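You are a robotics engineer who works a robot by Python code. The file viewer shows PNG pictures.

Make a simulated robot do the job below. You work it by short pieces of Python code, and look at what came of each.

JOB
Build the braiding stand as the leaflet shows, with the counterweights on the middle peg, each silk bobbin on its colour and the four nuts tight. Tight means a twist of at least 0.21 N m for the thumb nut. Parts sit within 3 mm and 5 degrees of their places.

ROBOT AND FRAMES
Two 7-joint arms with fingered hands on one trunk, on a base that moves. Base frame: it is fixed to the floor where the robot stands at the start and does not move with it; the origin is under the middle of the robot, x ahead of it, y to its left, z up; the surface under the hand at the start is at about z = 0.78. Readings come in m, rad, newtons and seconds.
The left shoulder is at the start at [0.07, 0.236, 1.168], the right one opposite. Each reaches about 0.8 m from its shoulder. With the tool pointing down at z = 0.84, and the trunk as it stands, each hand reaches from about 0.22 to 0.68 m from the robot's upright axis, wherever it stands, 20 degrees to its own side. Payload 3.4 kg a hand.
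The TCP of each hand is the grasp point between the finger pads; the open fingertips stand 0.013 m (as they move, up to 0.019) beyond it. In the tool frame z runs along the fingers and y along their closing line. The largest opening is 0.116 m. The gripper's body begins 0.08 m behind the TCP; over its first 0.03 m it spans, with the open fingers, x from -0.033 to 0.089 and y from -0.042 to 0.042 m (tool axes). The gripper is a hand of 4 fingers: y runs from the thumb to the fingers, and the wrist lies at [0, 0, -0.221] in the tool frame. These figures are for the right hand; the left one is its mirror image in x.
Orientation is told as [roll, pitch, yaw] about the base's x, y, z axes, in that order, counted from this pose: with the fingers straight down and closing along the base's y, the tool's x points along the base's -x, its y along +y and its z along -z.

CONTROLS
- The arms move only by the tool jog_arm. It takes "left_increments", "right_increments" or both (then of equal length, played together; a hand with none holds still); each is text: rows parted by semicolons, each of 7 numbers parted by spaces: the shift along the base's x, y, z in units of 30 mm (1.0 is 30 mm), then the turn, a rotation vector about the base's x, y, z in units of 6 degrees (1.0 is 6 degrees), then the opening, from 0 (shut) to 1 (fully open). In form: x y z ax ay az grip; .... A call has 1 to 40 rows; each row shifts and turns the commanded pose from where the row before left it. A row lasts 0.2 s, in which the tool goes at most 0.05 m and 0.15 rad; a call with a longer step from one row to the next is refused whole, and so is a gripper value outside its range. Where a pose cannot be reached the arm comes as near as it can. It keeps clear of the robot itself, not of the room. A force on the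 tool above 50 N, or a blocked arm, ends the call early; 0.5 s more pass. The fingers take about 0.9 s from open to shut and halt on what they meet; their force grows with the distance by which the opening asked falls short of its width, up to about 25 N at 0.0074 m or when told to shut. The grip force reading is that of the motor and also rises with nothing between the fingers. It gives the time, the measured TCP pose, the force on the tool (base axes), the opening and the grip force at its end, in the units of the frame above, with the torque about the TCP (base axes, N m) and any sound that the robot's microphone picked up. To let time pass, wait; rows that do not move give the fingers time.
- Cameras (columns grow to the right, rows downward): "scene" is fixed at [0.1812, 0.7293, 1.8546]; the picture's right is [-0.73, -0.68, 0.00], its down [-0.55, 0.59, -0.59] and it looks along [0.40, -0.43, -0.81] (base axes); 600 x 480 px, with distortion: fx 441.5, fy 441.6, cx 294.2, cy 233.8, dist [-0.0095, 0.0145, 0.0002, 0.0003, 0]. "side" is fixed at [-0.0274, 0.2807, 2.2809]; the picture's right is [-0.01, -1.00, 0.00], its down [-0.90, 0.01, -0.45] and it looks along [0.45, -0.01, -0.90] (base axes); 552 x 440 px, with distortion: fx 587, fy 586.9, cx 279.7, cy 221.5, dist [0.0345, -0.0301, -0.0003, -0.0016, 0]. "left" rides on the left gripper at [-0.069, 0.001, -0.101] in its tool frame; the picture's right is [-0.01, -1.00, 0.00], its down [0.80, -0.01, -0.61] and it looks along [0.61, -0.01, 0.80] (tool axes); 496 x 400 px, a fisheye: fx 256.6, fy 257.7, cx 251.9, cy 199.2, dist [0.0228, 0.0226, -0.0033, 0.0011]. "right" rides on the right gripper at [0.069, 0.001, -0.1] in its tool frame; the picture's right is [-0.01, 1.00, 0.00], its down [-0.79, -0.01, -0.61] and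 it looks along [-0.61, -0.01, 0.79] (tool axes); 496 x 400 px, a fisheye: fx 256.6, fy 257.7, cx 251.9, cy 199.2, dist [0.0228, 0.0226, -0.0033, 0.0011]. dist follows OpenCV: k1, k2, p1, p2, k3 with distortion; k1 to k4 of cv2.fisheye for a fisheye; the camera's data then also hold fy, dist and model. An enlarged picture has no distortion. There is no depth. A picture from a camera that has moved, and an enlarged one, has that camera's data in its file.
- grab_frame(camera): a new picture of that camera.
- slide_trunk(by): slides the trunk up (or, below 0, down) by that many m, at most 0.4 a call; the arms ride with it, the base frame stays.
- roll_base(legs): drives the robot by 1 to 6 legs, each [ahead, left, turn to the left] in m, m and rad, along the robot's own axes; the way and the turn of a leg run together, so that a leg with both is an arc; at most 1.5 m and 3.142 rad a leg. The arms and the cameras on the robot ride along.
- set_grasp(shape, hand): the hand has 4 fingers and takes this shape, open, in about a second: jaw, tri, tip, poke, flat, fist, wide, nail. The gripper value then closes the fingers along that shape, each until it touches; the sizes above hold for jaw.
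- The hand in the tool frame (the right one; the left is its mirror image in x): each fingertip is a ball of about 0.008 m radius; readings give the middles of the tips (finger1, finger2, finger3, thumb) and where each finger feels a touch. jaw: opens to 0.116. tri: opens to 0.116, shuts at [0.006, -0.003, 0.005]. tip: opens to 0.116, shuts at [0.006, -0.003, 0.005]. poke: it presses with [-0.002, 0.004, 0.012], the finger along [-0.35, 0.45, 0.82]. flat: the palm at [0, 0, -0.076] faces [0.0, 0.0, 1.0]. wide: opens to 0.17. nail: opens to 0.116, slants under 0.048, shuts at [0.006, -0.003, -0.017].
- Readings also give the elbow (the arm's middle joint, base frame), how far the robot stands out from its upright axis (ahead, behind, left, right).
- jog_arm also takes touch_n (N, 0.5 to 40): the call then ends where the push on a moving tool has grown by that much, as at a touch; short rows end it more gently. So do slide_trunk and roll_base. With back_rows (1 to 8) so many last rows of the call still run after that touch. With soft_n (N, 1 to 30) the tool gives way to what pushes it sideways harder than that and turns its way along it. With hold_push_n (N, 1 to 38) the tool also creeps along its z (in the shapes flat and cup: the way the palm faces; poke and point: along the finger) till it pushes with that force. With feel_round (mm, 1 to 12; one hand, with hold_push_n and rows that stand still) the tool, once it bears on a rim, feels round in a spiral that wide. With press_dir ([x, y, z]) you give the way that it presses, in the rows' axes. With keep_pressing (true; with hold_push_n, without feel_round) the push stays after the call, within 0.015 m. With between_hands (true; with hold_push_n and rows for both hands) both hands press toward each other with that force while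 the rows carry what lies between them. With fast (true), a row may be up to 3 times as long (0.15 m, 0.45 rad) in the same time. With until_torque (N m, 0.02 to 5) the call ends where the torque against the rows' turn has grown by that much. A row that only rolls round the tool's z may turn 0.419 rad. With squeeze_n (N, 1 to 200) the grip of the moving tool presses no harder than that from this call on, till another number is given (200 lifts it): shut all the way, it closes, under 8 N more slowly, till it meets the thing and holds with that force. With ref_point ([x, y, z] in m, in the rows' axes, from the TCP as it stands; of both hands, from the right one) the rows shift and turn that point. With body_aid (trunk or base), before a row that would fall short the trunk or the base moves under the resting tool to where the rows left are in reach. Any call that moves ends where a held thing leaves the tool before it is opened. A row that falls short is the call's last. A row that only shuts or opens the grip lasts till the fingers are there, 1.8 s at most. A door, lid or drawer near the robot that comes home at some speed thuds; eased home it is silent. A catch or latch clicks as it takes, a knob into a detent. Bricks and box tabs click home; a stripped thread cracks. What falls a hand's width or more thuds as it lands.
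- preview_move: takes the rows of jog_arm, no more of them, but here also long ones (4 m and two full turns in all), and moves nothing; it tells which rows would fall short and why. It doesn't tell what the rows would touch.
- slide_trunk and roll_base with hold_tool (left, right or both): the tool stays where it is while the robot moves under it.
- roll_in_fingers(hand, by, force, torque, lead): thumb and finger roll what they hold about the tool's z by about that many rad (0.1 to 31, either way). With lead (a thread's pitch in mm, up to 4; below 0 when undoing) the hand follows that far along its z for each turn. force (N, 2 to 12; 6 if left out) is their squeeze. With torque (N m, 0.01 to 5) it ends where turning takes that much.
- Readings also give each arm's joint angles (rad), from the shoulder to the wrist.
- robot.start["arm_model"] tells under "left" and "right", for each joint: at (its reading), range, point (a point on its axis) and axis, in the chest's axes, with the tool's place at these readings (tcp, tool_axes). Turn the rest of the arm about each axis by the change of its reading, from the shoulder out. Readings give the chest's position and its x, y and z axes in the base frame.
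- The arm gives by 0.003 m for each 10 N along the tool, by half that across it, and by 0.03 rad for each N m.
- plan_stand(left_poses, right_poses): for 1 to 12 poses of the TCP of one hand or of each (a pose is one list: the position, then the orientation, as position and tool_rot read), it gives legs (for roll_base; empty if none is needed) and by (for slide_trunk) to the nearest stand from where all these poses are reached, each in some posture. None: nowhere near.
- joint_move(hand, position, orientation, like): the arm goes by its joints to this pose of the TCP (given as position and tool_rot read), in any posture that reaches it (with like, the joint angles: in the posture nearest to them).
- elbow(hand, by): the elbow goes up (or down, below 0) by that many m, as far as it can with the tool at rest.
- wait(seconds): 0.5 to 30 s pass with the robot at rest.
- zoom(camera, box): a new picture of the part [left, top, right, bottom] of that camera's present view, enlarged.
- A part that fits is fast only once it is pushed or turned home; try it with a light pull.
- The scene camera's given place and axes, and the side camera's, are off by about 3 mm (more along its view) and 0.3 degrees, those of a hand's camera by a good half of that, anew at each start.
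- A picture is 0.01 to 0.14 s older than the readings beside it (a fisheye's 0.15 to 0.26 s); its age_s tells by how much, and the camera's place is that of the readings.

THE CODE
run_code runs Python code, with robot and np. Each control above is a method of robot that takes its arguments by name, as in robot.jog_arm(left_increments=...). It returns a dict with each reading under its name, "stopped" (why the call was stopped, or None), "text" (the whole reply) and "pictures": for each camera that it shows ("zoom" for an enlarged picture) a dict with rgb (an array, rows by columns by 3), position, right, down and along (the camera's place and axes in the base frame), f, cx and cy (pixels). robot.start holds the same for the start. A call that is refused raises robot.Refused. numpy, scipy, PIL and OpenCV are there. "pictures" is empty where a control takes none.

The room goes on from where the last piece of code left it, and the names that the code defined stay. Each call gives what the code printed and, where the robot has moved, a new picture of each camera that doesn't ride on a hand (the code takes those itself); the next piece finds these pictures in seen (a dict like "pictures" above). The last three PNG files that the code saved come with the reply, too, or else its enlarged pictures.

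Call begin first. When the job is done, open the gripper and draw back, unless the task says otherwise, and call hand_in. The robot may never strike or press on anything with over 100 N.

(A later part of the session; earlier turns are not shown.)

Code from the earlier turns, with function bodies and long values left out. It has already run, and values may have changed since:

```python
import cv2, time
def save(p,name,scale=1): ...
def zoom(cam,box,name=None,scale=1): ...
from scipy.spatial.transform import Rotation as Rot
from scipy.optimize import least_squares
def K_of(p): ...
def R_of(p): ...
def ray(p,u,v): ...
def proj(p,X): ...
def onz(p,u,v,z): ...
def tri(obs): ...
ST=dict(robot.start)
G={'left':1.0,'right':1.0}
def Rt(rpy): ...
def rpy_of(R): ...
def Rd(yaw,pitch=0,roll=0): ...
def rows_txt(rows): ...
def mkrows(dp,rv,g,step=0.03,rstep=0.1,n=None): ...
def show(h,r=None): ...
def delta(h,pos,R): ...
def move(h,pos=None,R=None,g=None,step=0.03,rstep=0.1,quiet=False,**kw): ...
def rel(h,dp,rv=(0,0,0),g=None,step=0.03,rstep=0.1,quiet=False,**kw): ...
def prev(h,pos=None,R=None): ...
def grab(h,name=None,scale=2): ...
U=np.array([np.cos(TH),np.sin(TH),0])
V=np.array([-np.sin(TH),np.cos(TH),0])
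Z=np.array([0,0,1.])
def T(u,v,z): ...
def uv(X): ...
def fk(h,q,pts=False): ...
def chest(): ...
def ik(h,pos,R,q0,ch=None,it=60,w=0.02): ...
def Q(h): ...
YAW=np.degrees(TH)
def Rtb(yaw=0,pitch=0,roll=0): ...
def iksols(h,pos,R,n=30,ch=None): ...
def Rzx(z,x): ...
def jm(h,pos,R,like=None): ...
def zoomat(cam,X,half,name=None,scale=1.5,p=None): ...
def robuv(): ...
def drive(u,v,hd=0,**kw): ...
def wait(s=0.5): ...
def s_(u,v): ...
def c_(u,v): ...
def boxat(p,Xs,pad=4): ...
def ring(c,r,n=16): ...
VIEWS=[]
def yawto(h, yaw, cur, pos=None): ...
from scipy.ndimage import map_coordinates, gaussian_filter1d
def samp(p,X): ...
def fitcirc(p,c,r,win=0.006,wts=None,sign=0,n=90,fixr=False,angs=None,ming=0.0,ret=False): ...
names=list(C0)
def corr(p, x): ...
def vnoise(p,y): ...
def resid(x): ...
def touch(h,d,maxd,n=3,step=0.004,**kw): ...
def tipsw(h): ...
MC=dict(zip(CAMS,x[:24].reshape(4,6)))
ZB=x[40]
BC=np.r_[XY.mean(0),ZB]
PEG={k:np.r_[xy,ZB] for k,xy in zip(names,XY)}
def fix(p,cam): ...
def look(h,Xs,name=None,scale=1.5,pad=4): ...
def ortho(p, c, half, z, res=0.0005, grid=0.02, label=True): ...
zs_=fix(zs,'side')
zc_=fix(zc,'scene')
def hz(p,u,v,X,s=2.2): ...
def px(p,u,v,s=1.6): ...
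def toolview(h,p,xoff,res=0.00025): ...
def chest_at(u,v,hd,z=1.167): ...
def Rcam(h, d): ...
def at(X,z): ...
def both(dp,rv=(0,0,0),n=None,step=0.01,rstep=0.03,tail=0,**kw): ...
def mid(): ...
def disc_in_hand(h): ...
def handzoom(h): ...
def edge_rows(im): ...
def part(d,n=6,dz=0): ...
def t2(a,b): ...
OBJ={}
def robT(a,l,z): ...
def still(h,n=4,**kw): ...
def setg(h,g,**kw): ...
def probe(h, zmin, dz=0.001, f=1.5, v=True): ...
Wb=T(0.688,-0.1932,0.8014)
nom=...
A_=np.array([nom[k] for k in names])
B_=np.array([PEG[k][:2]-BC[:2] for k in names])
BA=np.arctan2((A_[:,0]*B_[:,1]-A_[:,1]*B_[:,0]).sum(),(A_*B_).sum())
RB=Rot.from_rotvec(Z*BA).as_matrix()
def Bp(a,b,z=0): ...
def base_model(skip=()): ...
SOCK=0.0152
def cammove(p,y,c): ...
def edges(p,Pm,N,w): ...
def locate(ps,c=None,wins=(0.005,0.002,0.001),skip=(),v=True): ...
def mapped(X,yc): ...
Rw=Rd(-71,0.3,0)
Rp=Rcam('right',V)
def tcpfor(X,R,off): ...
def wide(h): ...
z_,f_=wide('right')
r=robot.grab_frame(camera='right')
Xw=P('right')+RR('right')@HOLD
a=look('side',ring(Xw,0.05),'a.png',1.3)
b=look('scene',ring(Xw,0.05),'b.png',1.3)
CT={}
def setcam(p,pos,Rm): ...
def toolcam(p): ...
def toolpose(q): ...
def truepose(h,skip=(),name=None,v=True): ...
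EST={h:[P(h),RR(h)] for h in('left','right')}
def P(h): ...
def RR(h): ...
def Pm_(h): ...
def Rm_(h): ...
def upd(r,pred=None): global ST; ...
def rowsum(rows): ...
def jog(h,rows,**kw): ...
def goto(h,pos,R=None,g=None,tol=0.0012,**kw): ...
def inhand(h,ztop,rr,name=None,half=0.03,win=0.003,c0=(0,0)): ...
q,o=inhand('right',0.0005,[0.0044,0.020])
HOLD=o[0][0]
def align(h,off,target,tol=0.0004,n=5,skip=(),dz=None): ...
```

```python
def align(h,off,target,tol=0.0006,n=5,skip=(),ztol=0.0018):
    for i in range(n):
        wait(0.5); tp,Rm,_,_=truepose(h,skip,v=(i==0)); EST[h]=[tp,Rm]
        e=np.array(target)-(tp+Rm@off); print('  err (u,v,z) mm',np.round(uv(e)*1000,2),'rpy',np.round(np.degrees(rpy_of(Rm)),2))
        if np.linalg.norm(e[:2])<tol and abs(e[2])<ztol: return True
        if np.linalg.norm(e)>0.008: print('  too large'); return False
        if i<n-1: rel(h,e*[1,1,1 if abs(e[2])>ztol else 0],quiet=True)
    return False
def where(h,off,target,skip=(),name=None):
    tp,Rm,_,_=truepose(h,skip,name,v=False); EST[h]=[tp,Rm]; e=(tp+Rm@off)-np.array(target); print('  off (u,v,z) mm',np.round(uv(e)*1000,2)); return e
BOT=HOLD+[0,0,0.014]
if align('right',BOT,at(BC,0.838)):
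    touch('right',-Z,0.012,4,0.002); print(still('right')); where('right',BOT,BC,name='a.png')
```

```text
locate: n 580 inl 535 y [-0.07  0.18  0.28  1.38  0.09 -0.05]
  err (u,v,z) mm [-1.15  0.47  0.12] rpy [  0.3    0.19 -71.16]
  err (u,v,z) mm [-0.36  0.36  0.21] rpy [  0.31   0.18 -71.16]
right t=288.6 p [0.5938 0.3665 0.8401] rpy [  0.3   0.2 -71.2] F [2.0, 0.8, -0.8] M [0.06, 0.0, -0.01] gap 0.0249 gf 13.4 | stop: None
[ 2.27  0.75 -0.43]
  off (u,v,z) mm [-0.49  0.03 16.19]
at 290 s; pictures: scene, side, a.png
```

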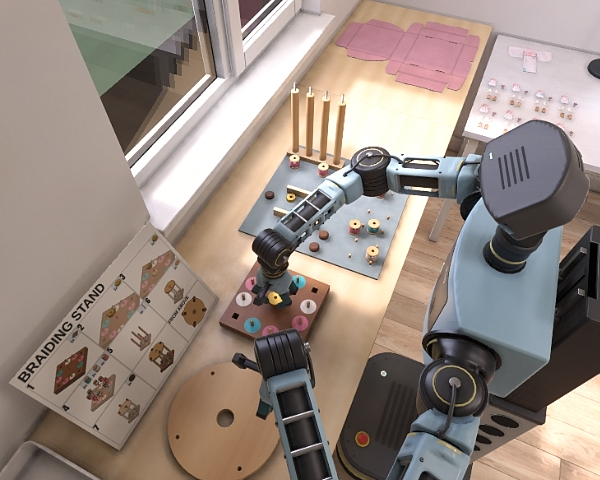

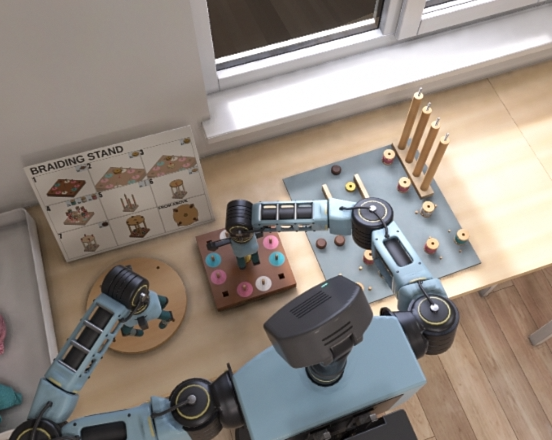

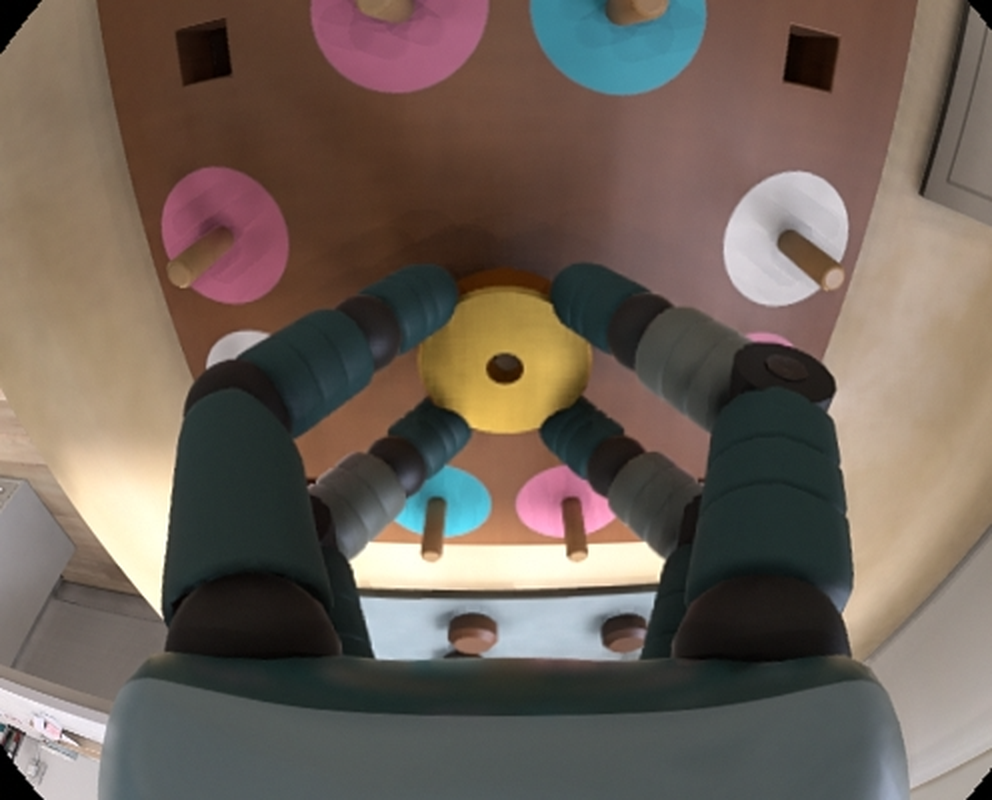

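```python
def seat(h,off,target,skip=(),tol=0.0012,tn=4,nmax=6):
    for i in range(nmax):
        F=still(h); e=where(h,off,target,skip); print('  F',F)
        if e[2]<tol or (e[2]<0.003 and F[2]>1.0): return True
        if F[2]>3.5: return False
        lat=F*[1,1,0]*0.0003 if np.linalg.norm(F[:2])>1.2 else np.zeros(3)
        if lat.any(): rel(h,lat,quiet=True)
        jog(h,mkrows(-Z*(e[2]+0.0005),[0,0,0],G[h],0.003),touch_n=tn)
    return False
if seat('right',BOT,BC):
    setg('right',0.42); rel('right',Z*0.06,step=0.015); wait()
    look('right',ring(BC,0.05),'a.png')
```

```text
off (u,v,z) mm [-0.61  0.06 16.25]
  F [ 2.29  0.49 -0.45]
  off (u,v,z) mm [-0.46 -0.17 -1.37]
  F [ 1.27  0.57 -0.61]
right t=297.8 p [0.5967 0.3668 0.881 ] rpy [ -0.1   0.1 -71.1] F [0.4, 0.1, -0.1] M [0.0, 0.02, 0.01] gap 0.048 gf 0.0 | stop: None
at 298 s; pictures: scene, side, a.png
```

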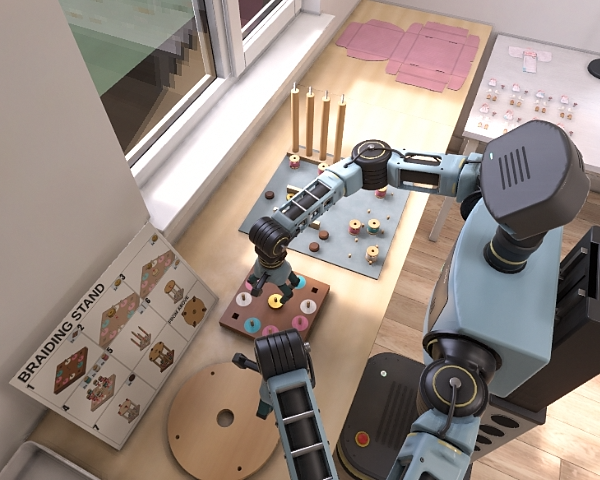

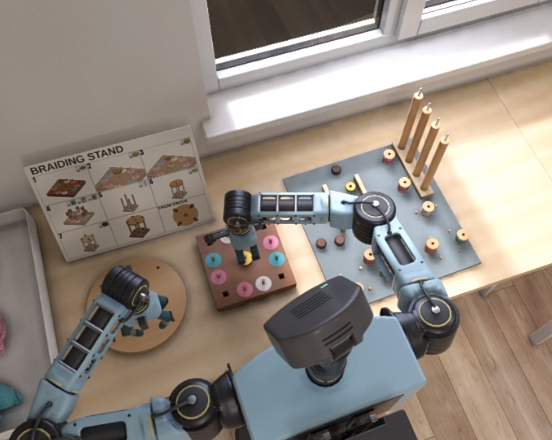

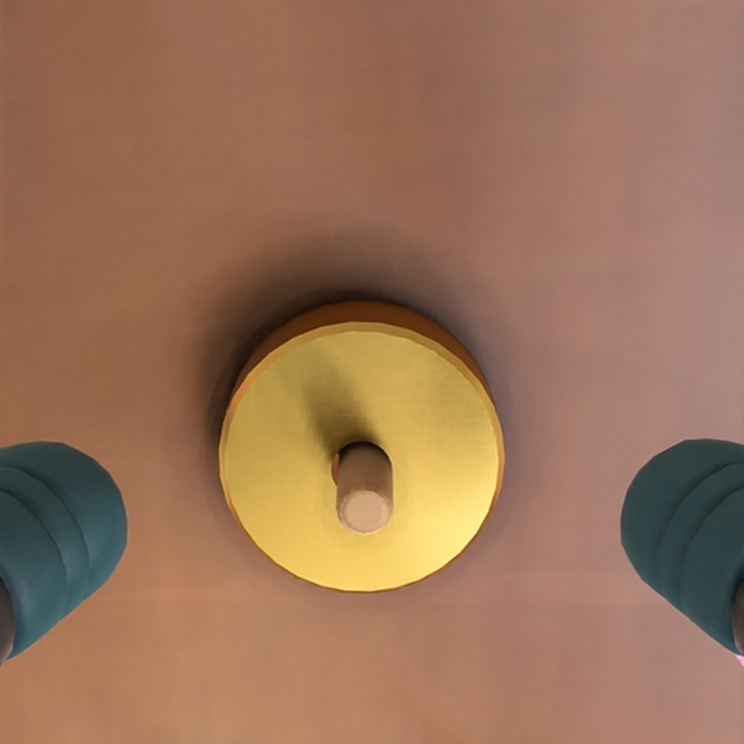

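```python
def find(h,X,r,name=None,win=0.004,n=1):
    # place of a hole's mouth, from the hand camera at the estimated tool pose
    t,Rc=CT[h]; f=fix(grab(h),h); pos=0.6*(P(h)+RR(h)@t)+0.4*f['position']; f=setcam(f,pos,R_of(f).T)
    z=fix(zoom(h,boxat(f,ring(X,0.035)),name,1.3),h); z=setcam(z,pos,R_of(z).T)
    o=fitcirc(z,X,r,win); print('  found',uv(o[0]),round(o[1]*1000,2),round(o[2],2),'shift',(uv(o[0])-uv(X))*1000); return o[0]
Ws=OBJ['Wsmall']; Rw=Rcam('right',V)
move('right',at(BC,0.90),Rw)
goto('right',at(Ws+V*0.019,0.86),Rw,g=0.38); wait()
Ws2=find('right',Ws,0.0044,'a.png'); Ws=(Ws+Ws2)/2
goto('right',at(Ws+V*0.019,0.825),Rw)
goto('right',at(Ws+V*0.019,0.8025),Rw,step=0.004,touch_n=4); print(still('right'),ST.get('right_touch'))
grab('right','b.png',1.5)
```

```text
right t=298.9 p [0.595  0.3685 0.8995] rpy [ -0.1   0.  -70.6] F [0.8, 0.5, -0.2] M [-0.01, -0.01, -0.01] gap 0.048 gf 0.1 | stop: None
right t=303.4 p [0.8186 0.0829 0.8587] rpy [ -0.3  -0.2 -71.2] F [0.6, -0.2, -1.1] M [0.05, 0.0, -0.01] gap 0.0443 gf 0.2 | stop: None
  found [ 0.801  -0.2079  0.8016] 4.41 1.0 shift [ 0.2034 -0.8244  0.    ]
right t=304.8 p [0.8192 0.0808 0.8255] rpy [  0.1  -0.1 -71.1] F [0.0, -0.3, 0.5] M [0.0, 0.01, 0.0] gap 0.0443 gf 0.1 | stop: None
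right t=306.4 p [0.8195 0.0814 0.8026] rpy [  0.1  -0.1 -71.1] F [0.0, 0.3, 0.9] M [0.0, 0.0, -0.01] gap 0.0443 gf 0.0 | stop: None
[ 0.03  0.23 -0.18] None
at 307 s; pictures: scene, side, a.png, b.png
```

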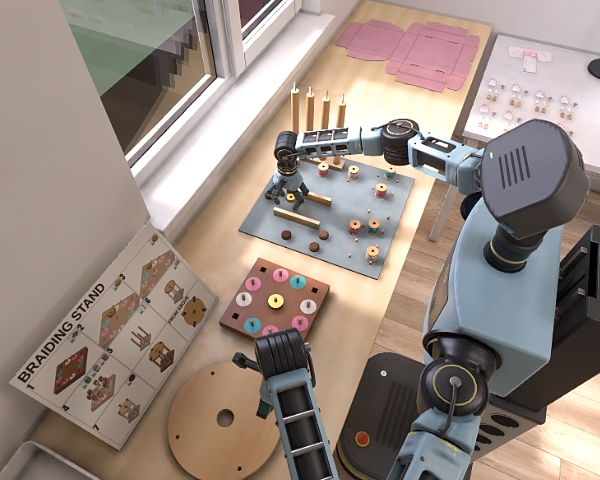

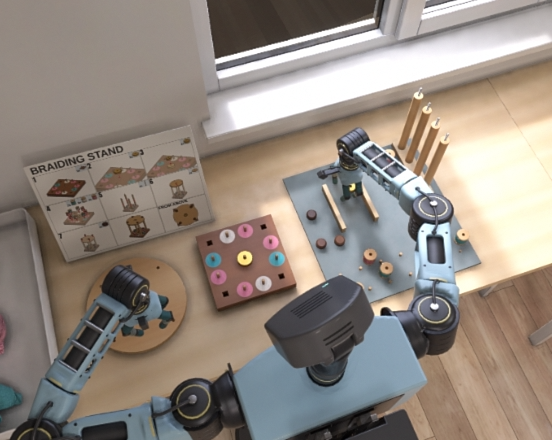

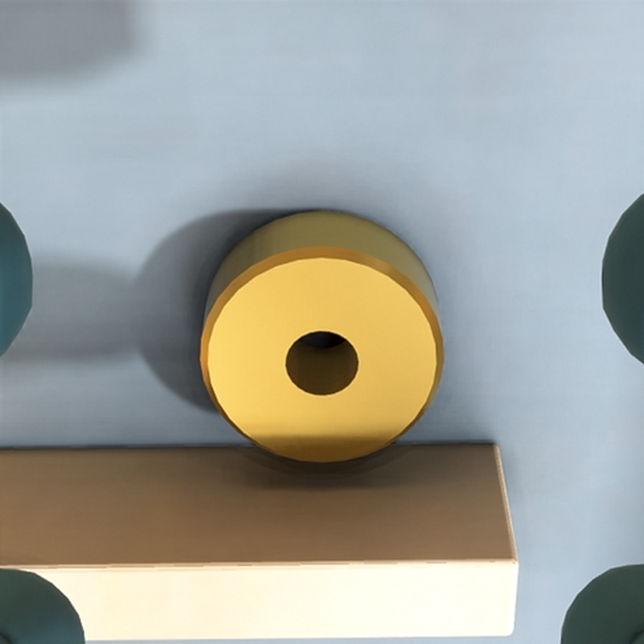

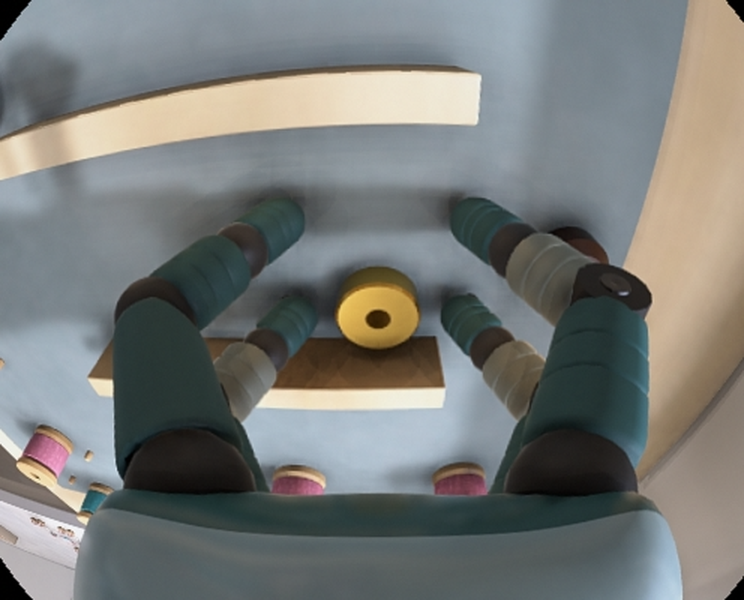

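```python
q,o=inhand('right',0.001,[0.0044],c0=(-0.019,0),win=0.004)
setg('right',0.2,squeeze_n=6); show('right'); print(ST.get('right_touch'))
q,o=inhand('right',0.001,[0.0044],c0=(-0.019,0),win=0.004)
rel('right',V*0.021-U*0.015,step=0.004); 
q,o=inhand('right',0.001,[0.0044],'a.png',c0=(-0.019,0),win=0.004)
Ws=P('right')+RR('right')@o[0][0]; print(uv(Ws))
```

```text
in hand r=0.0044: (array([-17.3681,  -0.2249,   1.    ]), np.float64(4.43), np.float64(1.0))
right t=308.7 p [0.8195 0.0814 0.8025] rpy [  0.2  -0.1 -71.1] F [0.5, -0.1, -0.3] M [-0.01, 0.01, -0.02] gap 0.0229 gf 0.1 | stop: None
[None, [-0.0195, 0.0144, 0.0048], [-0.0182, -0.0149, 0.0053], None]
  in hand r=0.0044: (array([-17.533 ,  -0.2002,   1.    ]), np.float64(4.44), np.float64(1.0))
right t=310.8 p [0.7995 0.0956 0.8033] rpy [ -0.1   0.2 -71.2] F [0.2, 0.3, -0.4] M [0.0, 0.04, 0.01] gap 0.0224 gf 0.0 | stop: None
  in hand r=0.0044: (array([-18.1283,   0.1105,   1.    ]), np.float64(4.43), np.float64(1.0))
[ 0.7865 -0.1868  0.8017]
at 311 s; pictures: scene, side, a.png
```

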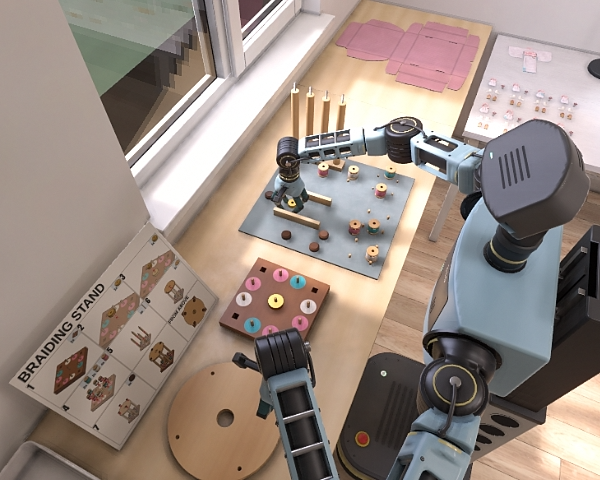

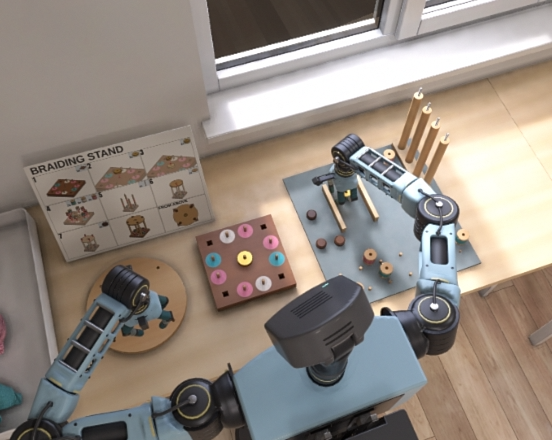

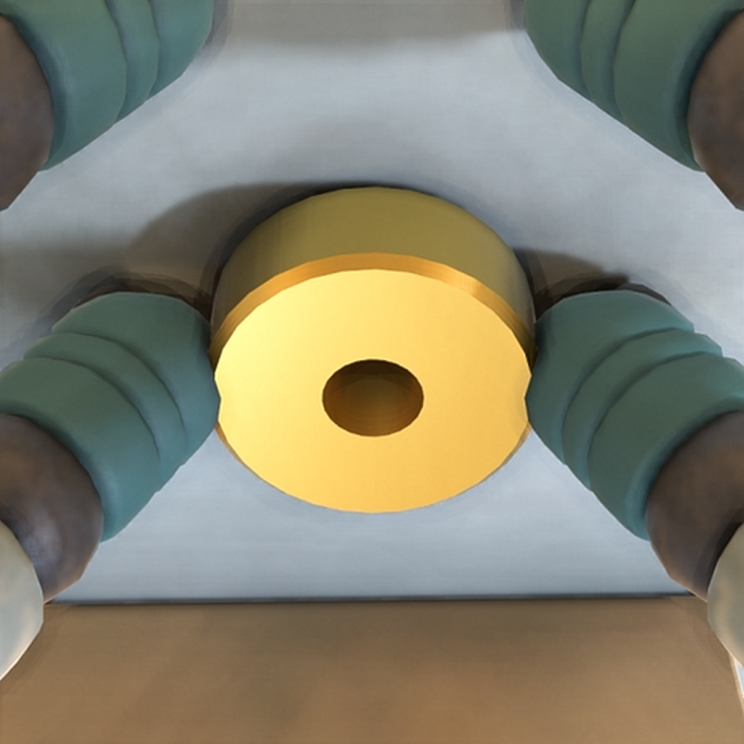

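```python
setg('right',0.36)
move('right',at(Ws,0.8025),Rw,step=0.005); wait()
q,o=inhand('right',0.001,[0.0044],win=0.004)
e=o[0][0]*[1,1,0]
if np.linalg.norm(e)>0.001: rel('right',RR('right')@e)
setg('right',0.0,squeeze_n=10); still('right',3); show('right'); print(ST.get('right_touch'),ST['right_fingertips'])
rel('right',Z*0.01,step=0.004); print(still('right'))
rel('right',Z*0.06,step=0.012)
q,o=inhand('right',0.001,[0.0044,0.014],'a.png',win=0.002)
```

```text
right t=312.9 p [0.8056 0.0774 0.8018] rpy [ -0.1   0.3 -71. ] F [0.1, -0.9, 1.7] M [-0.01, 0.03, -0.04] gap 0.041 gf 0.0 | stop: None
  in hand r=0.0044: (array([-0.3918,  0.3648,  1.    ]), np.float64(4.46), np.float64(1.0))
right t=316.3 p [0.8055 0.0778 0.8017] rpy [ -0.2   0.2 -71. ] F [-0.1, 0.5, 0.5] M [-0.01, 0.01, -0.01] gap 0.0007 gf 9.6 | stop: None
[[0.0148, 0.0043, 0.0043], [-0.0149, 0.0053, 0.0028], [-0.015, -0.0028, 0.0042], None] [[0.0192, 0.0063, 0.0041], [-0.0192, 0.0076, 0.0034], [-0.0189, -0.0051, 0.0041], [0.019, -0.0049, 0.0032]]
right t=317.3 p [0.8058 0.0785 0.8106] rpy [ -0.2   0.2 -71. ] F [0.5, -0.1, -0.7] M [-0.04, 0.02, 0.0] gap 0.0007 gf 10.0 | stop: None
[ 0.03 -0.24 -0.68]
right t=319.8 p [0.8025 0.0799 0.8734] rpy [ -0.2   0.2 -71. ] F [0.8, 0.0, -0.2] M [0.02, 0.02, 0.01] gap 0.0007 gf 9.7 | stop: None
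  in hand r=0.0044: (array([-0.2467,  0.6812,  1.    ]), np.float64(4.51), np.float64(1.0))
  in hand r=0.0140: (array([-0.3334,  0.5752,  1.    ]), np.float64(14.04), np.float64(0.59))
at 320 s; pictures: scene, side, a.png
```

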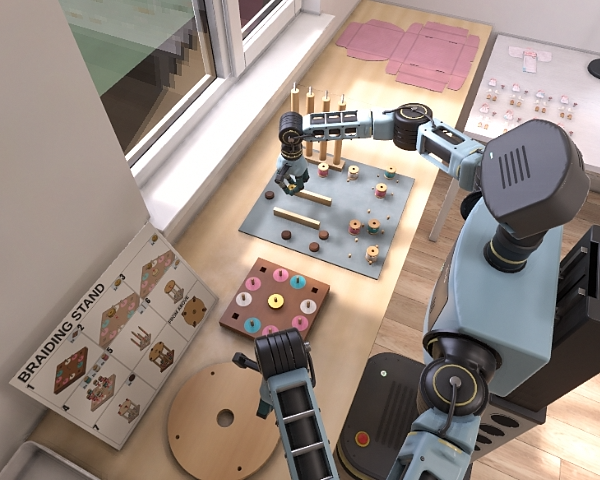

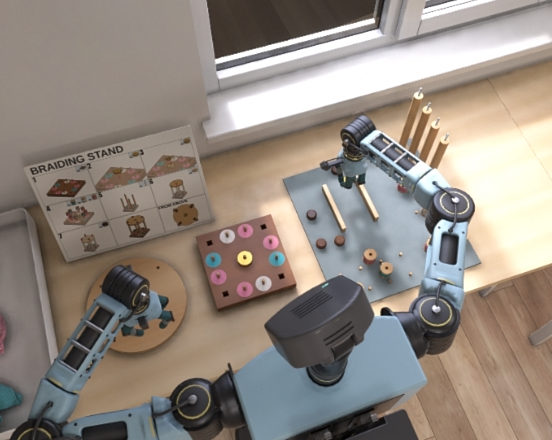

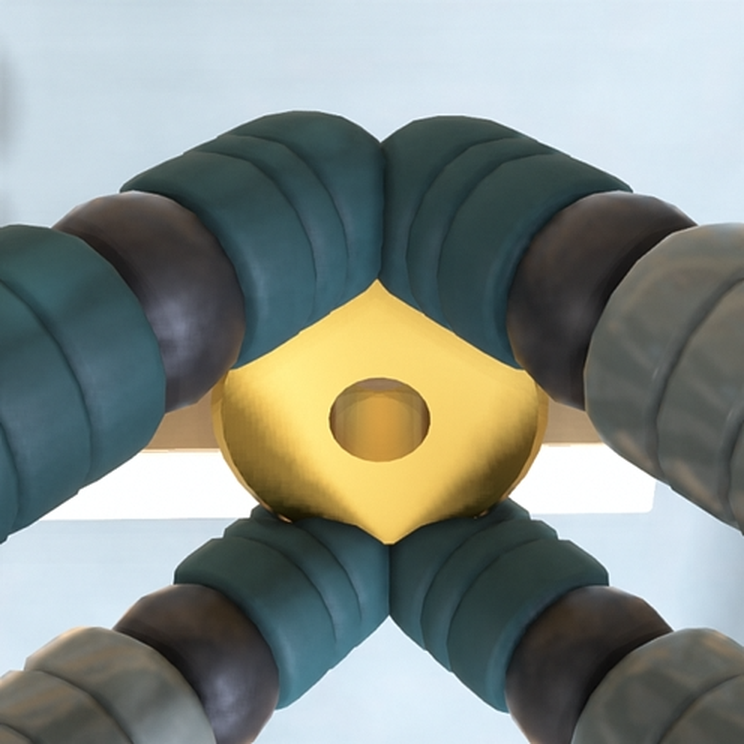

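```python
Rp=Rcam('right',V)
move('right',at(BC,0.875),Rp,step=0.015)
q,o=inhand('right',0.001,[0.0044,0.014],win=0.002); HOLD=o[0][0]; BOT=HOLD+[0,0,0.012]
goto('right',tcpfor(at(BC,0.839),Rp,BOT),Rp,step=0.01)
if align('right',BOT,at(BC,0.838)):
    touch('right',-Z,0.008,3,0.002); print(still('right')); where('right',BOT,BC,name='a.png')
    q,o=inhand('right',0.001,[0.0044,0.014],'b.png',win=0.002)
```

```text
right t=325.7 p [0.5959 0.3656 0.8741] rpy [ -0.2  -0.1 -70.6] F [0.3, 0.0, -0.9] M [0.01, -0.01, 0.02] gap 0.0007 gf 9.8 | stop: None
  in hand r=0.0044: (array([-0.2143,  0.7217,  1.    ]), np.float64(4.49), np.float64(0.99))
  in hand r=0.0140: (array([-0.17  ,  0.7052,  1.    ]), np.float64(14.02), np.float64(0.64))
right t=326.8 p [0.5941 0.3672 0.8524] rpy [ -0.2  -0.1 -70.6] F [0.1, 0.3, -1.0] M [-0.05, 0.01, -0.01] gap 0.0007 gf 9.5 | stop: None
  locate: n 543 inl 523 y [-0.19  0.15 -0.81  2.59  1.52  0.06]
  err (u,v,z) mm [-1.13  0.11 -0.78] rpy [ -0.13   0.12 -70.69]
  err (u,v,z) mm [-0.3  -0.01 -0.99] rpy [ -0.14   0.1  -70.7 ]
right t=329.5 p [0.5935 0.3676 0.8442] rpy [ -0.2  -0.1 -70.6] F [0.0, 0.2, 0.4] M [0.0, 0.0, -0.01] gap 0.0007 gf 9.9 | stop: None
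[ 0.65  0.13 -0.76]
  off (u,v,z) mm [-0.47 -0.27 21.94]
  in hand r=0.0044: (array([-0.2123,  0.7615,  1.    ]), np.float64(4.49), np.float64(1.0))
  in hand r=0.0140: (array([-0.2451,  0.7468,  1.    ]), np.float64(14.01), np.float64(0.67))
at 330 s; pictures: scene, side, a.png, b.png
```

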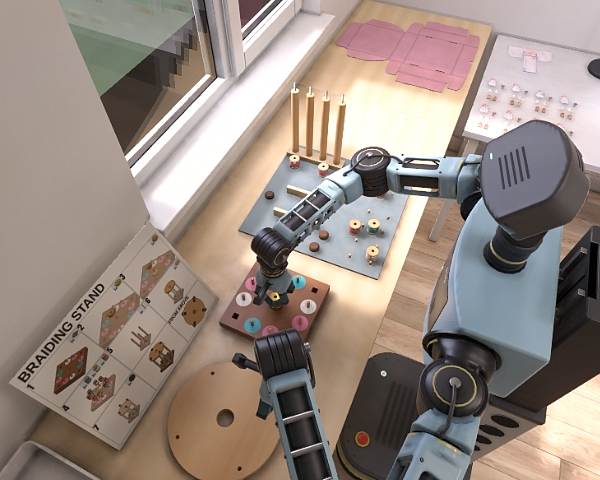

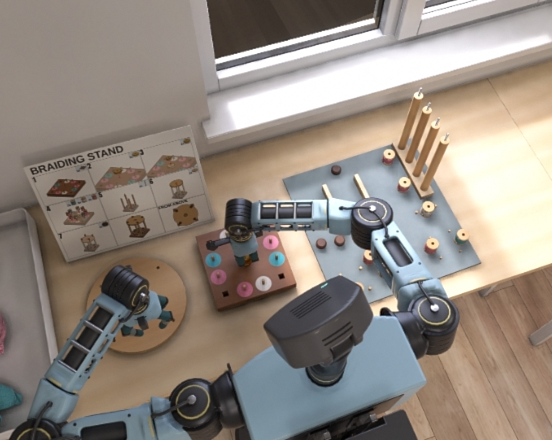

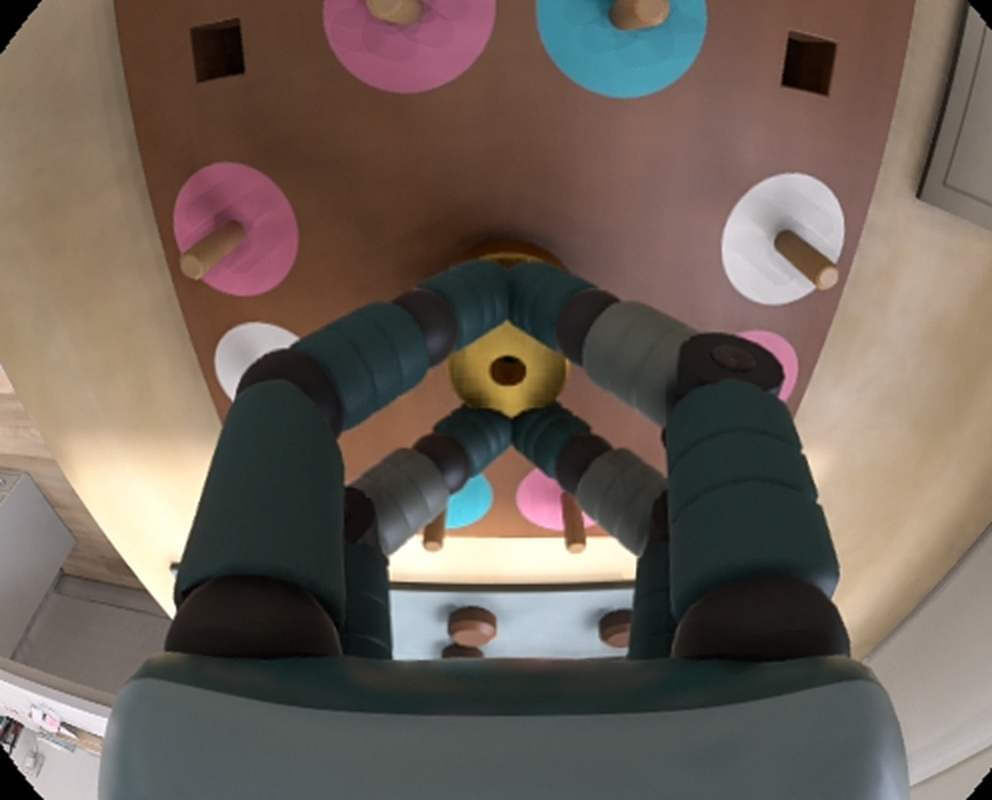

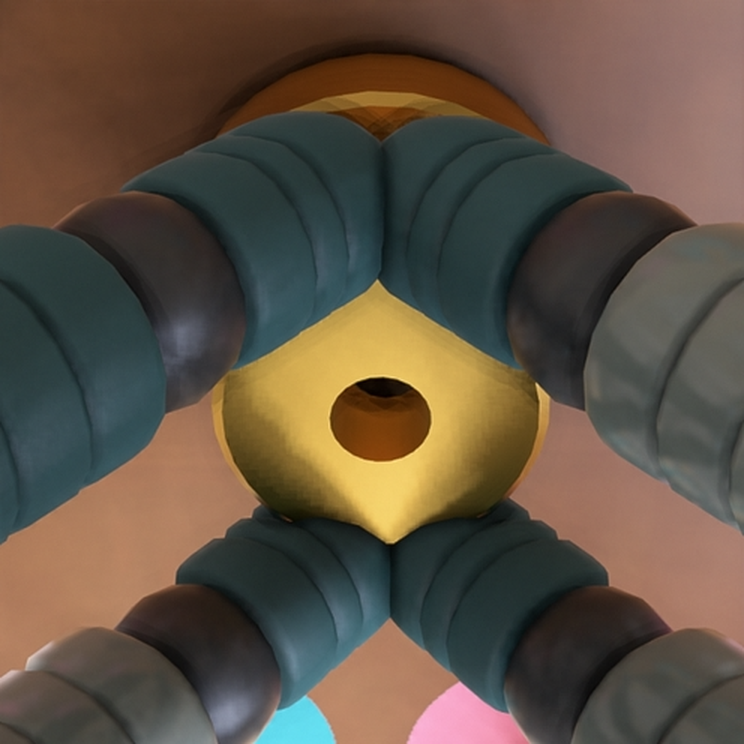

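```python
if seat('right',BOT,BC+Z*0.012):
    setg('right',0.36); rel('right',Z*0.07,step=0.015); wait()
    look('right',ring(BC+Z*0.012,0.04),'a.png')
```

```text
off (u,v,z) mm [-0.48 -0.29  9.94]
  F [ 0.77 -0.22 -0.47]
  off (u,v,z) mm [-0.33 -0.03 -0.41]
  F [ 1.25 -0.78 -0.82]
right t=336.3 p [0.5942 0.3658 0.9028] rpy [  0.   -0.5 -70.7] F [-0.3, -0.3, -0.6] M [0.02, -0.02, 0.02] gap 0.0421 gf 0.1 | stop: None
at 337 s; pictures: scene, side, a.png
```

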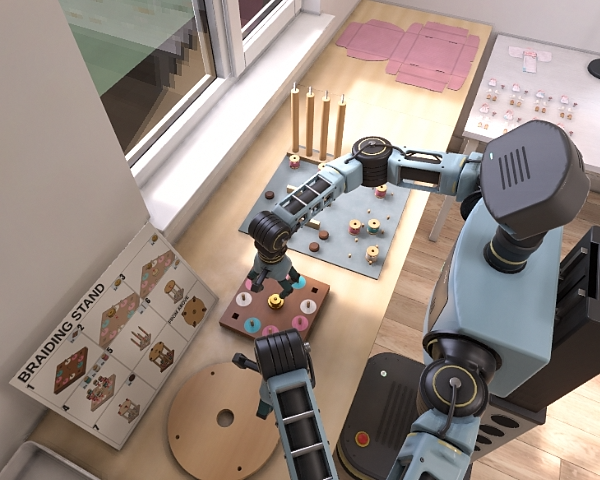

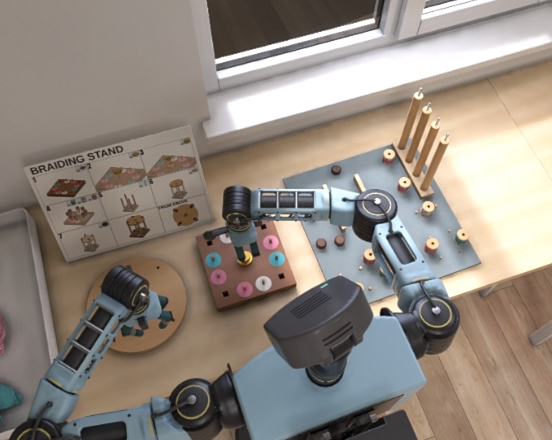

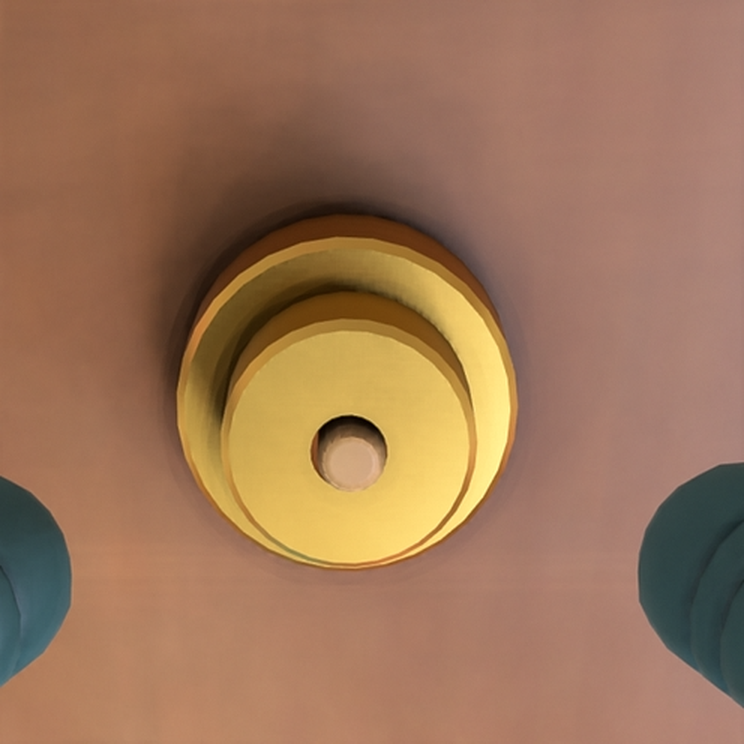

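```python
BOB={'whiteA':T(0.4982,-0.0964,0.8255),'pinkD':T(0.5757,-0.1673,0.8255),'tealA':T(0.5247,-0.1922,0.8255),'pinkC':T(0.5479,-0.3383,0.8255),'tealB':T(0.5437,-0.4292,0.8255),'whiteB':T(0.654,-0.3784,0.8255),'pinkB':T(0.7491,-0.3508,0.8255),'pinkA':T(0.851,-0.3482,0.8255)}
OCC=[(BC,0.022,0.027)]
def occluded(cam,Pm,extra=()):
    m=np.zeros(len(Pm),bool)
    for c,r,hh in list(OCC)+list(extra):
        d=cam-Pm; t1=np.clip((c[2]+hh-Pm[:,2])/d[:,2],0,1); t0=np.clip((c[2]-Pm[:,2])/d[:,2],0,1)
        t=np.clip(((c[:2]-Pm[:,:2])*d[:,:2]).sum(1)/(d[:,:2]**2).sum(1),t0,t1)
        m|=np.linalg.norm(Pm[:,:2]+d[:,:2]*t[:,None]-c[:2],axis=1)<r
    return m
def locate(ps,c=None,wins=(0.004,0.002,0.001),skip=(),v=True):
    ps=ps if isinstance(ps,list) else [ps]
    Pm,N,S=base_model(skip); c=BC if c is None else c; y=np.zeros(6)
    vis=~occluded(ps[0]['position'],Pm); Pm,N,S=Pm[vis],N[vis],S[vis]
    for w in wins:
        obs=[]
        for p in ps:
            q=cammove(p,y,c); rs,g,ok,vv=edges(q,Pm,N,w)
            s=np.where(S[:,None]==0,-g[...,2],g.sum(2)/3)
            k=s[:,2:-2].argmax(1)+2; i=np.arange(len(k)); y0,y1,y2=s[i,k-1],s[i,k],s[i,k+1]
            re=rs[k]+np.clip(0.5*(y0-y2)/np.minimum(y0-2*y1+y2,-1e-9),-1,1)*(rs[1]-rs[0])
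            out=vv[:,-1]; brown=(out[:,0]>out[:,1]*1.15)&(out[:,1]>out[:,2]*0.95)
            good=ok&(y1>12)&brown&(k>2)&(k<38)
            E=Pm[good]+N[good]*re[good,None]; D=(E-q['position'])@R_of(q).T
            obs.append((p,D,Pm[good],N[good]))
        def f(y):
            o=[]
            for p,D,Pg,Ng in obs:
                q=cammove(p,y,c); d=D@R_of(q); X=q['position']+d*((ZB-q['position'][2])/d[:,2])[:,None]; o.append(((X-Pg)*Ng).sum(1)/0.00025)
            return np.concatenate(o)
        def ff(y):
            r=f(y); sc=max(1,w/0.001); r=np.sign(r)*sc*np.sqrt(np.log1p((r/sc)**2))
            return np.r_[r,y/np.array([.003,.003,.001,.002,.002,.01])]
        y=least_squares(ff,y,x_scale=0.001).x
    r=f(y)
    if v: print('  locate: n',len(r),'inl',(np.abs(r)<1.5).sum(),'y',np.round(y*1000,2))
    return y,c
def pick_bobbin(h,k,R,name=None,zg=0.817,hover=0.875):
    X=BOB[k]; ax=R[:,2]
    # the middle between the four tips lies 4.5 mm beyond the TCP
    tcp=lambda z:at(X,z-0.0045)-ax*0.0045
    goto(h,tcp(hover),R,g=0.33,rstep=0.14); wait()
    X2=find(h,X,0.0044); X=(X+X2)/2
    r=goto(h,tcp(zg),R,step=0.006,touch_n=4)
    if r['stopped']: return None
    wait(); tt=RR(h).T@(X-P(h)); AX=RR(h).T@Z
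    setg(h,0.0,squeeze_n=12); still(h,3); show(h); print('  touch',ST.get(h+'_touch'))
    rel(h,Z*0.012,step=0.004,quiet=True); rel(h,Z*0.055,step=0.014,quiet=True); print('  F',still(h))
    return tt,AX
def bobbin_in_hand(h,tt,AX,name=None):
    # frame with z along the bobbin's axis, in the tool frame
    zb=AX/np.linalg.norm(AX); xb=np.array([1.,0,0]); xb-=zb*(xb@zb); xb/=np.linalg.norm(xb); B=np.stack([xb,np.cross(zb,xb),zb],1)
    f=toolcam(fix(grab(h),h)); q=toolcam(fix(zoom(h,boxat(f,np.vstack([tt+ring([0,0,0],0.026)@B.T,tt-zb*0.036+ring([0,0,0],0.02)@B.T])),name,1.5),h))
    qb=setcam(q,B.T@q['position'],B.T@R_of(q).T); c=B.T@tt
    oh=fitcirc(qb,c,0.0044,0.003); of=fitcirc(qb,oh[0],RTOP,0.0009)
    print('  hole',oh[0]*1000,round(oh[1]*1000,2),round(oh[2],2),'| face',of[0]*1000,round(of[1]*1000,2),round(of[2],2))
    return B@oh[0],qb,B
RTOP=0.0165
move('right',at(BC,0.92),None)
move('right',at(BOB['whiteA'],0.92),Rcam('right',V))
o=pick_bobbin('right','whiteA',Rcam('right',V))
if o: tt,AX=o; top,qb,B=bobbin_in_hand('right',tt,AX,'a.png')
```

```text
right t=337.4 p [0.595  0.3679 0.9196] rpy [  0.   -0.5 -70.7] F [0.0, 0.3, -0.1] M [0.0, 0.02, -0.01] gap 0.0421 gf 0.0 | stop: None
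right t=340.4 p [0.507  0.0868 0.9195] rpy [  0.   0. -71.] F [0.8, -1.1, 0.2] M [0.0, 0.0, 0.01] gap 0.0419 gf 0.1 | stop: None
right t=341.3 p [0.5029 0.0697 0.874 ] rpy [ -0.2   0.1 -71.1] F [0.8, 0.2, 0.4] M [0.0, 0.01, -0.05] gap 0.0389 gf 0.1 | stop: None
  found [ 0.4975 -0.0967  0.8255] 4.43 1.0 shift [-0.7081 -0.2893  0.    ]
right t=344.7 p [0.5036 0.0706 0.816 ] rpy [ -0.2   0.1 -71.1] F [0.5, 1.0, -1.1] M [0.01, 0.02, 0.02] gap 0.039 gf 0.1 | stop: None
right t=348.2 p [0.5024 0.0705 0.8174] rpy [ -0.2   0.1 -71.1] F [0.5, 0.2, -0.4] M [0.0, 0.01, 0.01] gap 0.0109 gf 11.7 | stop: None
  touch [[0.015, 0.0086, 0.0024], [-0.0137, 0.009, 0.0029], [-0.0156, -0.0097, 0.0044], [0.0151, -0.0079, 0.0028]]
  F [-0.08  0.25 -0.48]
  hole [-0.6105  0.1629  8.6745] 4.42 1.0 | face [-0.6131  0.2215  8.6745] 15.88 0.8
at 352 s; pictures: scene, side, a.png
```

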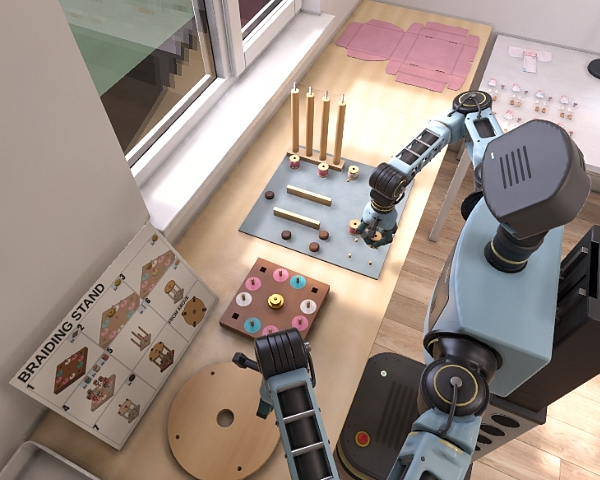

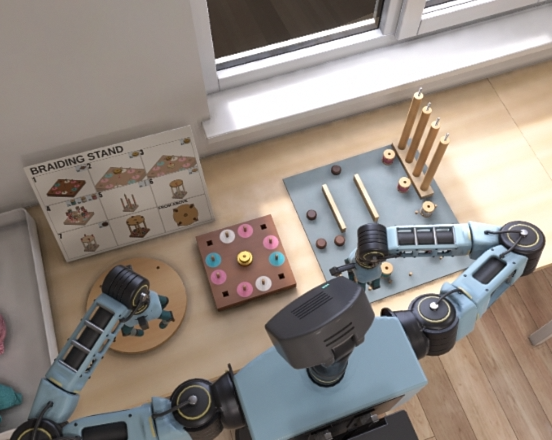

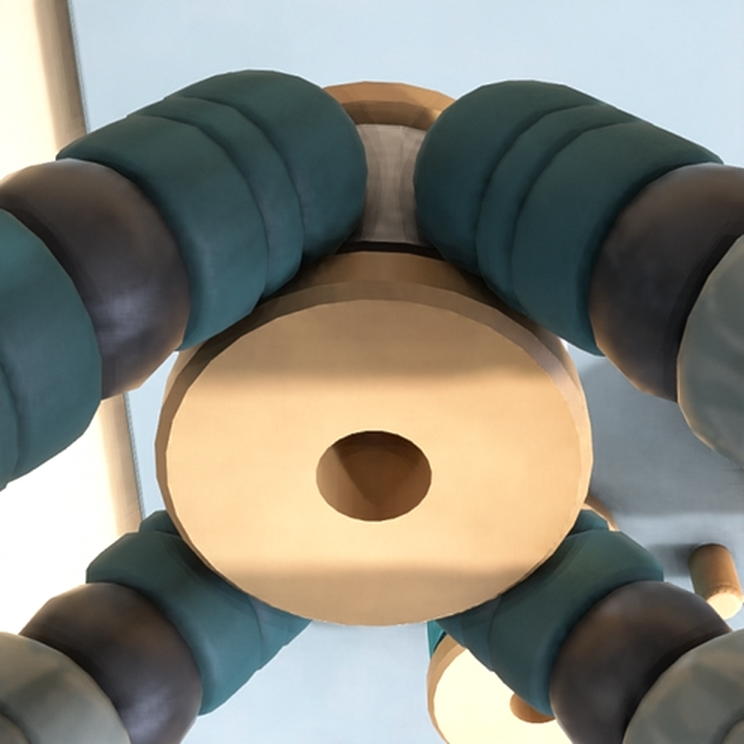

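```python
for k in ['pinkA','pinkC','tealB']:
    for pp in (zs_,zc_):
        o1=fitcirc(pp,BOB[k],0.0044,0.002); o2=fitcirc(pp,o1[0],0.016,0.0009); print(k,uv(o1[0]),round(o1[1]*1000,2),round(o2[1]*1000,2),round(o2[2],2))
RTOP=0.016
def bobbin_in_hand(h,tt,AX,name=None):
    zb=AX/np.linalg.norm(AX); xb=np.array([1.,0,0]); xb-=zb*(xb@zb); xb/=np.linalg.norm(xb); B=np.stack([xb,np.cross(zb,xb),zb],1)
    f=toolcam(fix(grab(h),h)); q=toolcam(fix(zoom(h,boxat(f,np.vstack([tt+ring([0,0,0],0.026)@B.T,tt-zb*0.036+ring([0,0,0],0.02)@B.T]))),h))
    qb=setcam(q,B.T@q['position'],B.T@R_of(q).T); c=B.T@tt
    oh=fitcirc(qb,c,0.0044,0.003); of=fitcirc(qb,oh[0],RTOP,0.0008)
    s=RTOP/of[1] if of and of[2]>0.5 and abs(of[1]-RTOP)<0.0004 else 1.0
    c2=qb['position']+(oh[0]-qb['position'])*(1+(s-1)*0.7)
    print('  hole',oh[0]*1000,round(oh[1]*1000,2),round(oh[2],2),'| face',of[0]*1000,round(of[1]*1000,2),round(of[2],2),'->',c2*1000)
    if name:
        im=cv2.resize(q['rgb'],None,fx=1.5,fy=1.5,interpolation=cv2.INTER_CUBIC)
        for r_,dz in[(0.016,0),(0.017,-0.035),(0.017,-0.001)]:
            for a in proj(qb,ring(c2+[0,0,dz],r_,60)): cv2.circle(im,(int((a[0]+.5)*1.5),int((a[1]+.5)*1.5)),1,(255,0,0),-1)
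        save(im,name)
    return B@c2,zb
top,zb=bobbin_in_hand('right',tt,AX,'a.png')
def upright(h,zb,camdir):
    # tool orientation that stands the held axis zb (tool frame) upright with the camera toward camdir
    xb=np.array([1.,0,0]); xb-=zb*(xb@zb); xb/=np.linalg.norm(xb); B=np.stack([xb,np.cross(zb,xb),zb],1)
    d=np.array(camdir,float)*(1 if h=='right' else -1); return np.stack([d,np.cross(Z,d),Z],1)@B.T
def place_bobbin(h,peg,top,zb,camdir,name='b.png'):
    R=upright(h,zb,camdir); bot=top-zb*0.036; X=PEG[peg]
    move(h,tcpfor(at(X,0.865),R,bot),R,step=0.02,rstep=0.12)
    goto(h,tcpfor(at(X,0.841),R,bot),R,step=0.01)
    if not align(h,bot,at(X,0.840)): return False
    touch(h,-Z,0.012,3,0.002); F=still(h); e=where(h,bot,X); print('  F',F)
    if e[2]>0.0225 or F[2]>2: grab(h,name); return False
    if not seat(h,bot,X): grab(h,name); return False
    setg(h,0.31); rel(h,Z*0.065,step=0.015); OCC.append((X,0.018,0.037)); wait()
    p=look(h,np.vstack([ring(X,0.04),ring(X+Z*0.036,0.03)]),name,1.2); return True
print(place_bobbin('right','whiteF',top,zb,V))
```

```text
pinkA [ 0.8511 -0.3485  0.8255] 3.96 16.66 1.0
pinkA [ 0.8505 -0.3477  0.8255] 4.15 16.51 0.96
pinkC [ 0.548  -0.3395  0.8255] 4.08 16.55 0.97
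pinkC [ 0.5478 -0.3392  0.8255] 4.17 16.5 1.0
tealB [ 0.5447 -0.4301  0.8255] 4.62 16.75 0.62
tealB [ 0.5438 -0.4296  0.8255] 4.22 16.07 0.76
  hole [-0.6112  0.1638  8.6745] 4.42 1.0 | face [-0.6147  0.2217  8.6745] 15.88 0.8 -> [-0.9893  0.1672  8.1735]
right t=356.8 p [0.6654 0.4187 0.8935] rpy [  0.2  -0.3 -71.2] F [-1.2, -0.5, 0.1] M [0.04, -0.01, -0.02] gap 0.0112 gf 12.0 | stop: None
right t=358.0 p [0.6655 0.4191 0.8694] rpy [  0.2  -0.2 -71.2] F [0.2, 0.1, 0.1] M [0.0, -0.01, 0.02] gap 0.0112 gf 11.6 | stop: None
  locate: n 504 inl 445 y [ 1.88  0.6  -0.36 -1.06 -1.12  1.42]
  err (u,v,z) mm [-1.84 -0.71 -1.72] rpy [  0.25  -0.36 -71.2 ]
  err (u,v,z) mm [ 0.86 -0.38 -1.77] rpy [  0.24  -0.43 -71.18]
  err (u,v,z) mm [-0.12  1.78 -1.9 ] rpy [  0.26  -0.43 -71.17]
  err (u,v,z) mm [0.25 0.01 0.37] rpy [  0.23  -0.39 -71.2 ]
right t=364.1 p [0.6647 0.4182 0.86  ] rpy [  0.2  -0.4 -71.3] F [1.2, -1.7, -0.4] M [-0.07, -0.01, 0.0] gap 0.0114 gf 11.9 | stop: stopped in row 6 (right hand): the force on the tool changed by as much as was asked; the commanded pose now lies on the row's line, as far along as the tool got
  off (u,v,z) mm [-0.56 -0.23 22.91]
  F [ 0.73 -2.04  0.34]
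False
at 365 s; pictures: scene, side, a.png, b.png
```

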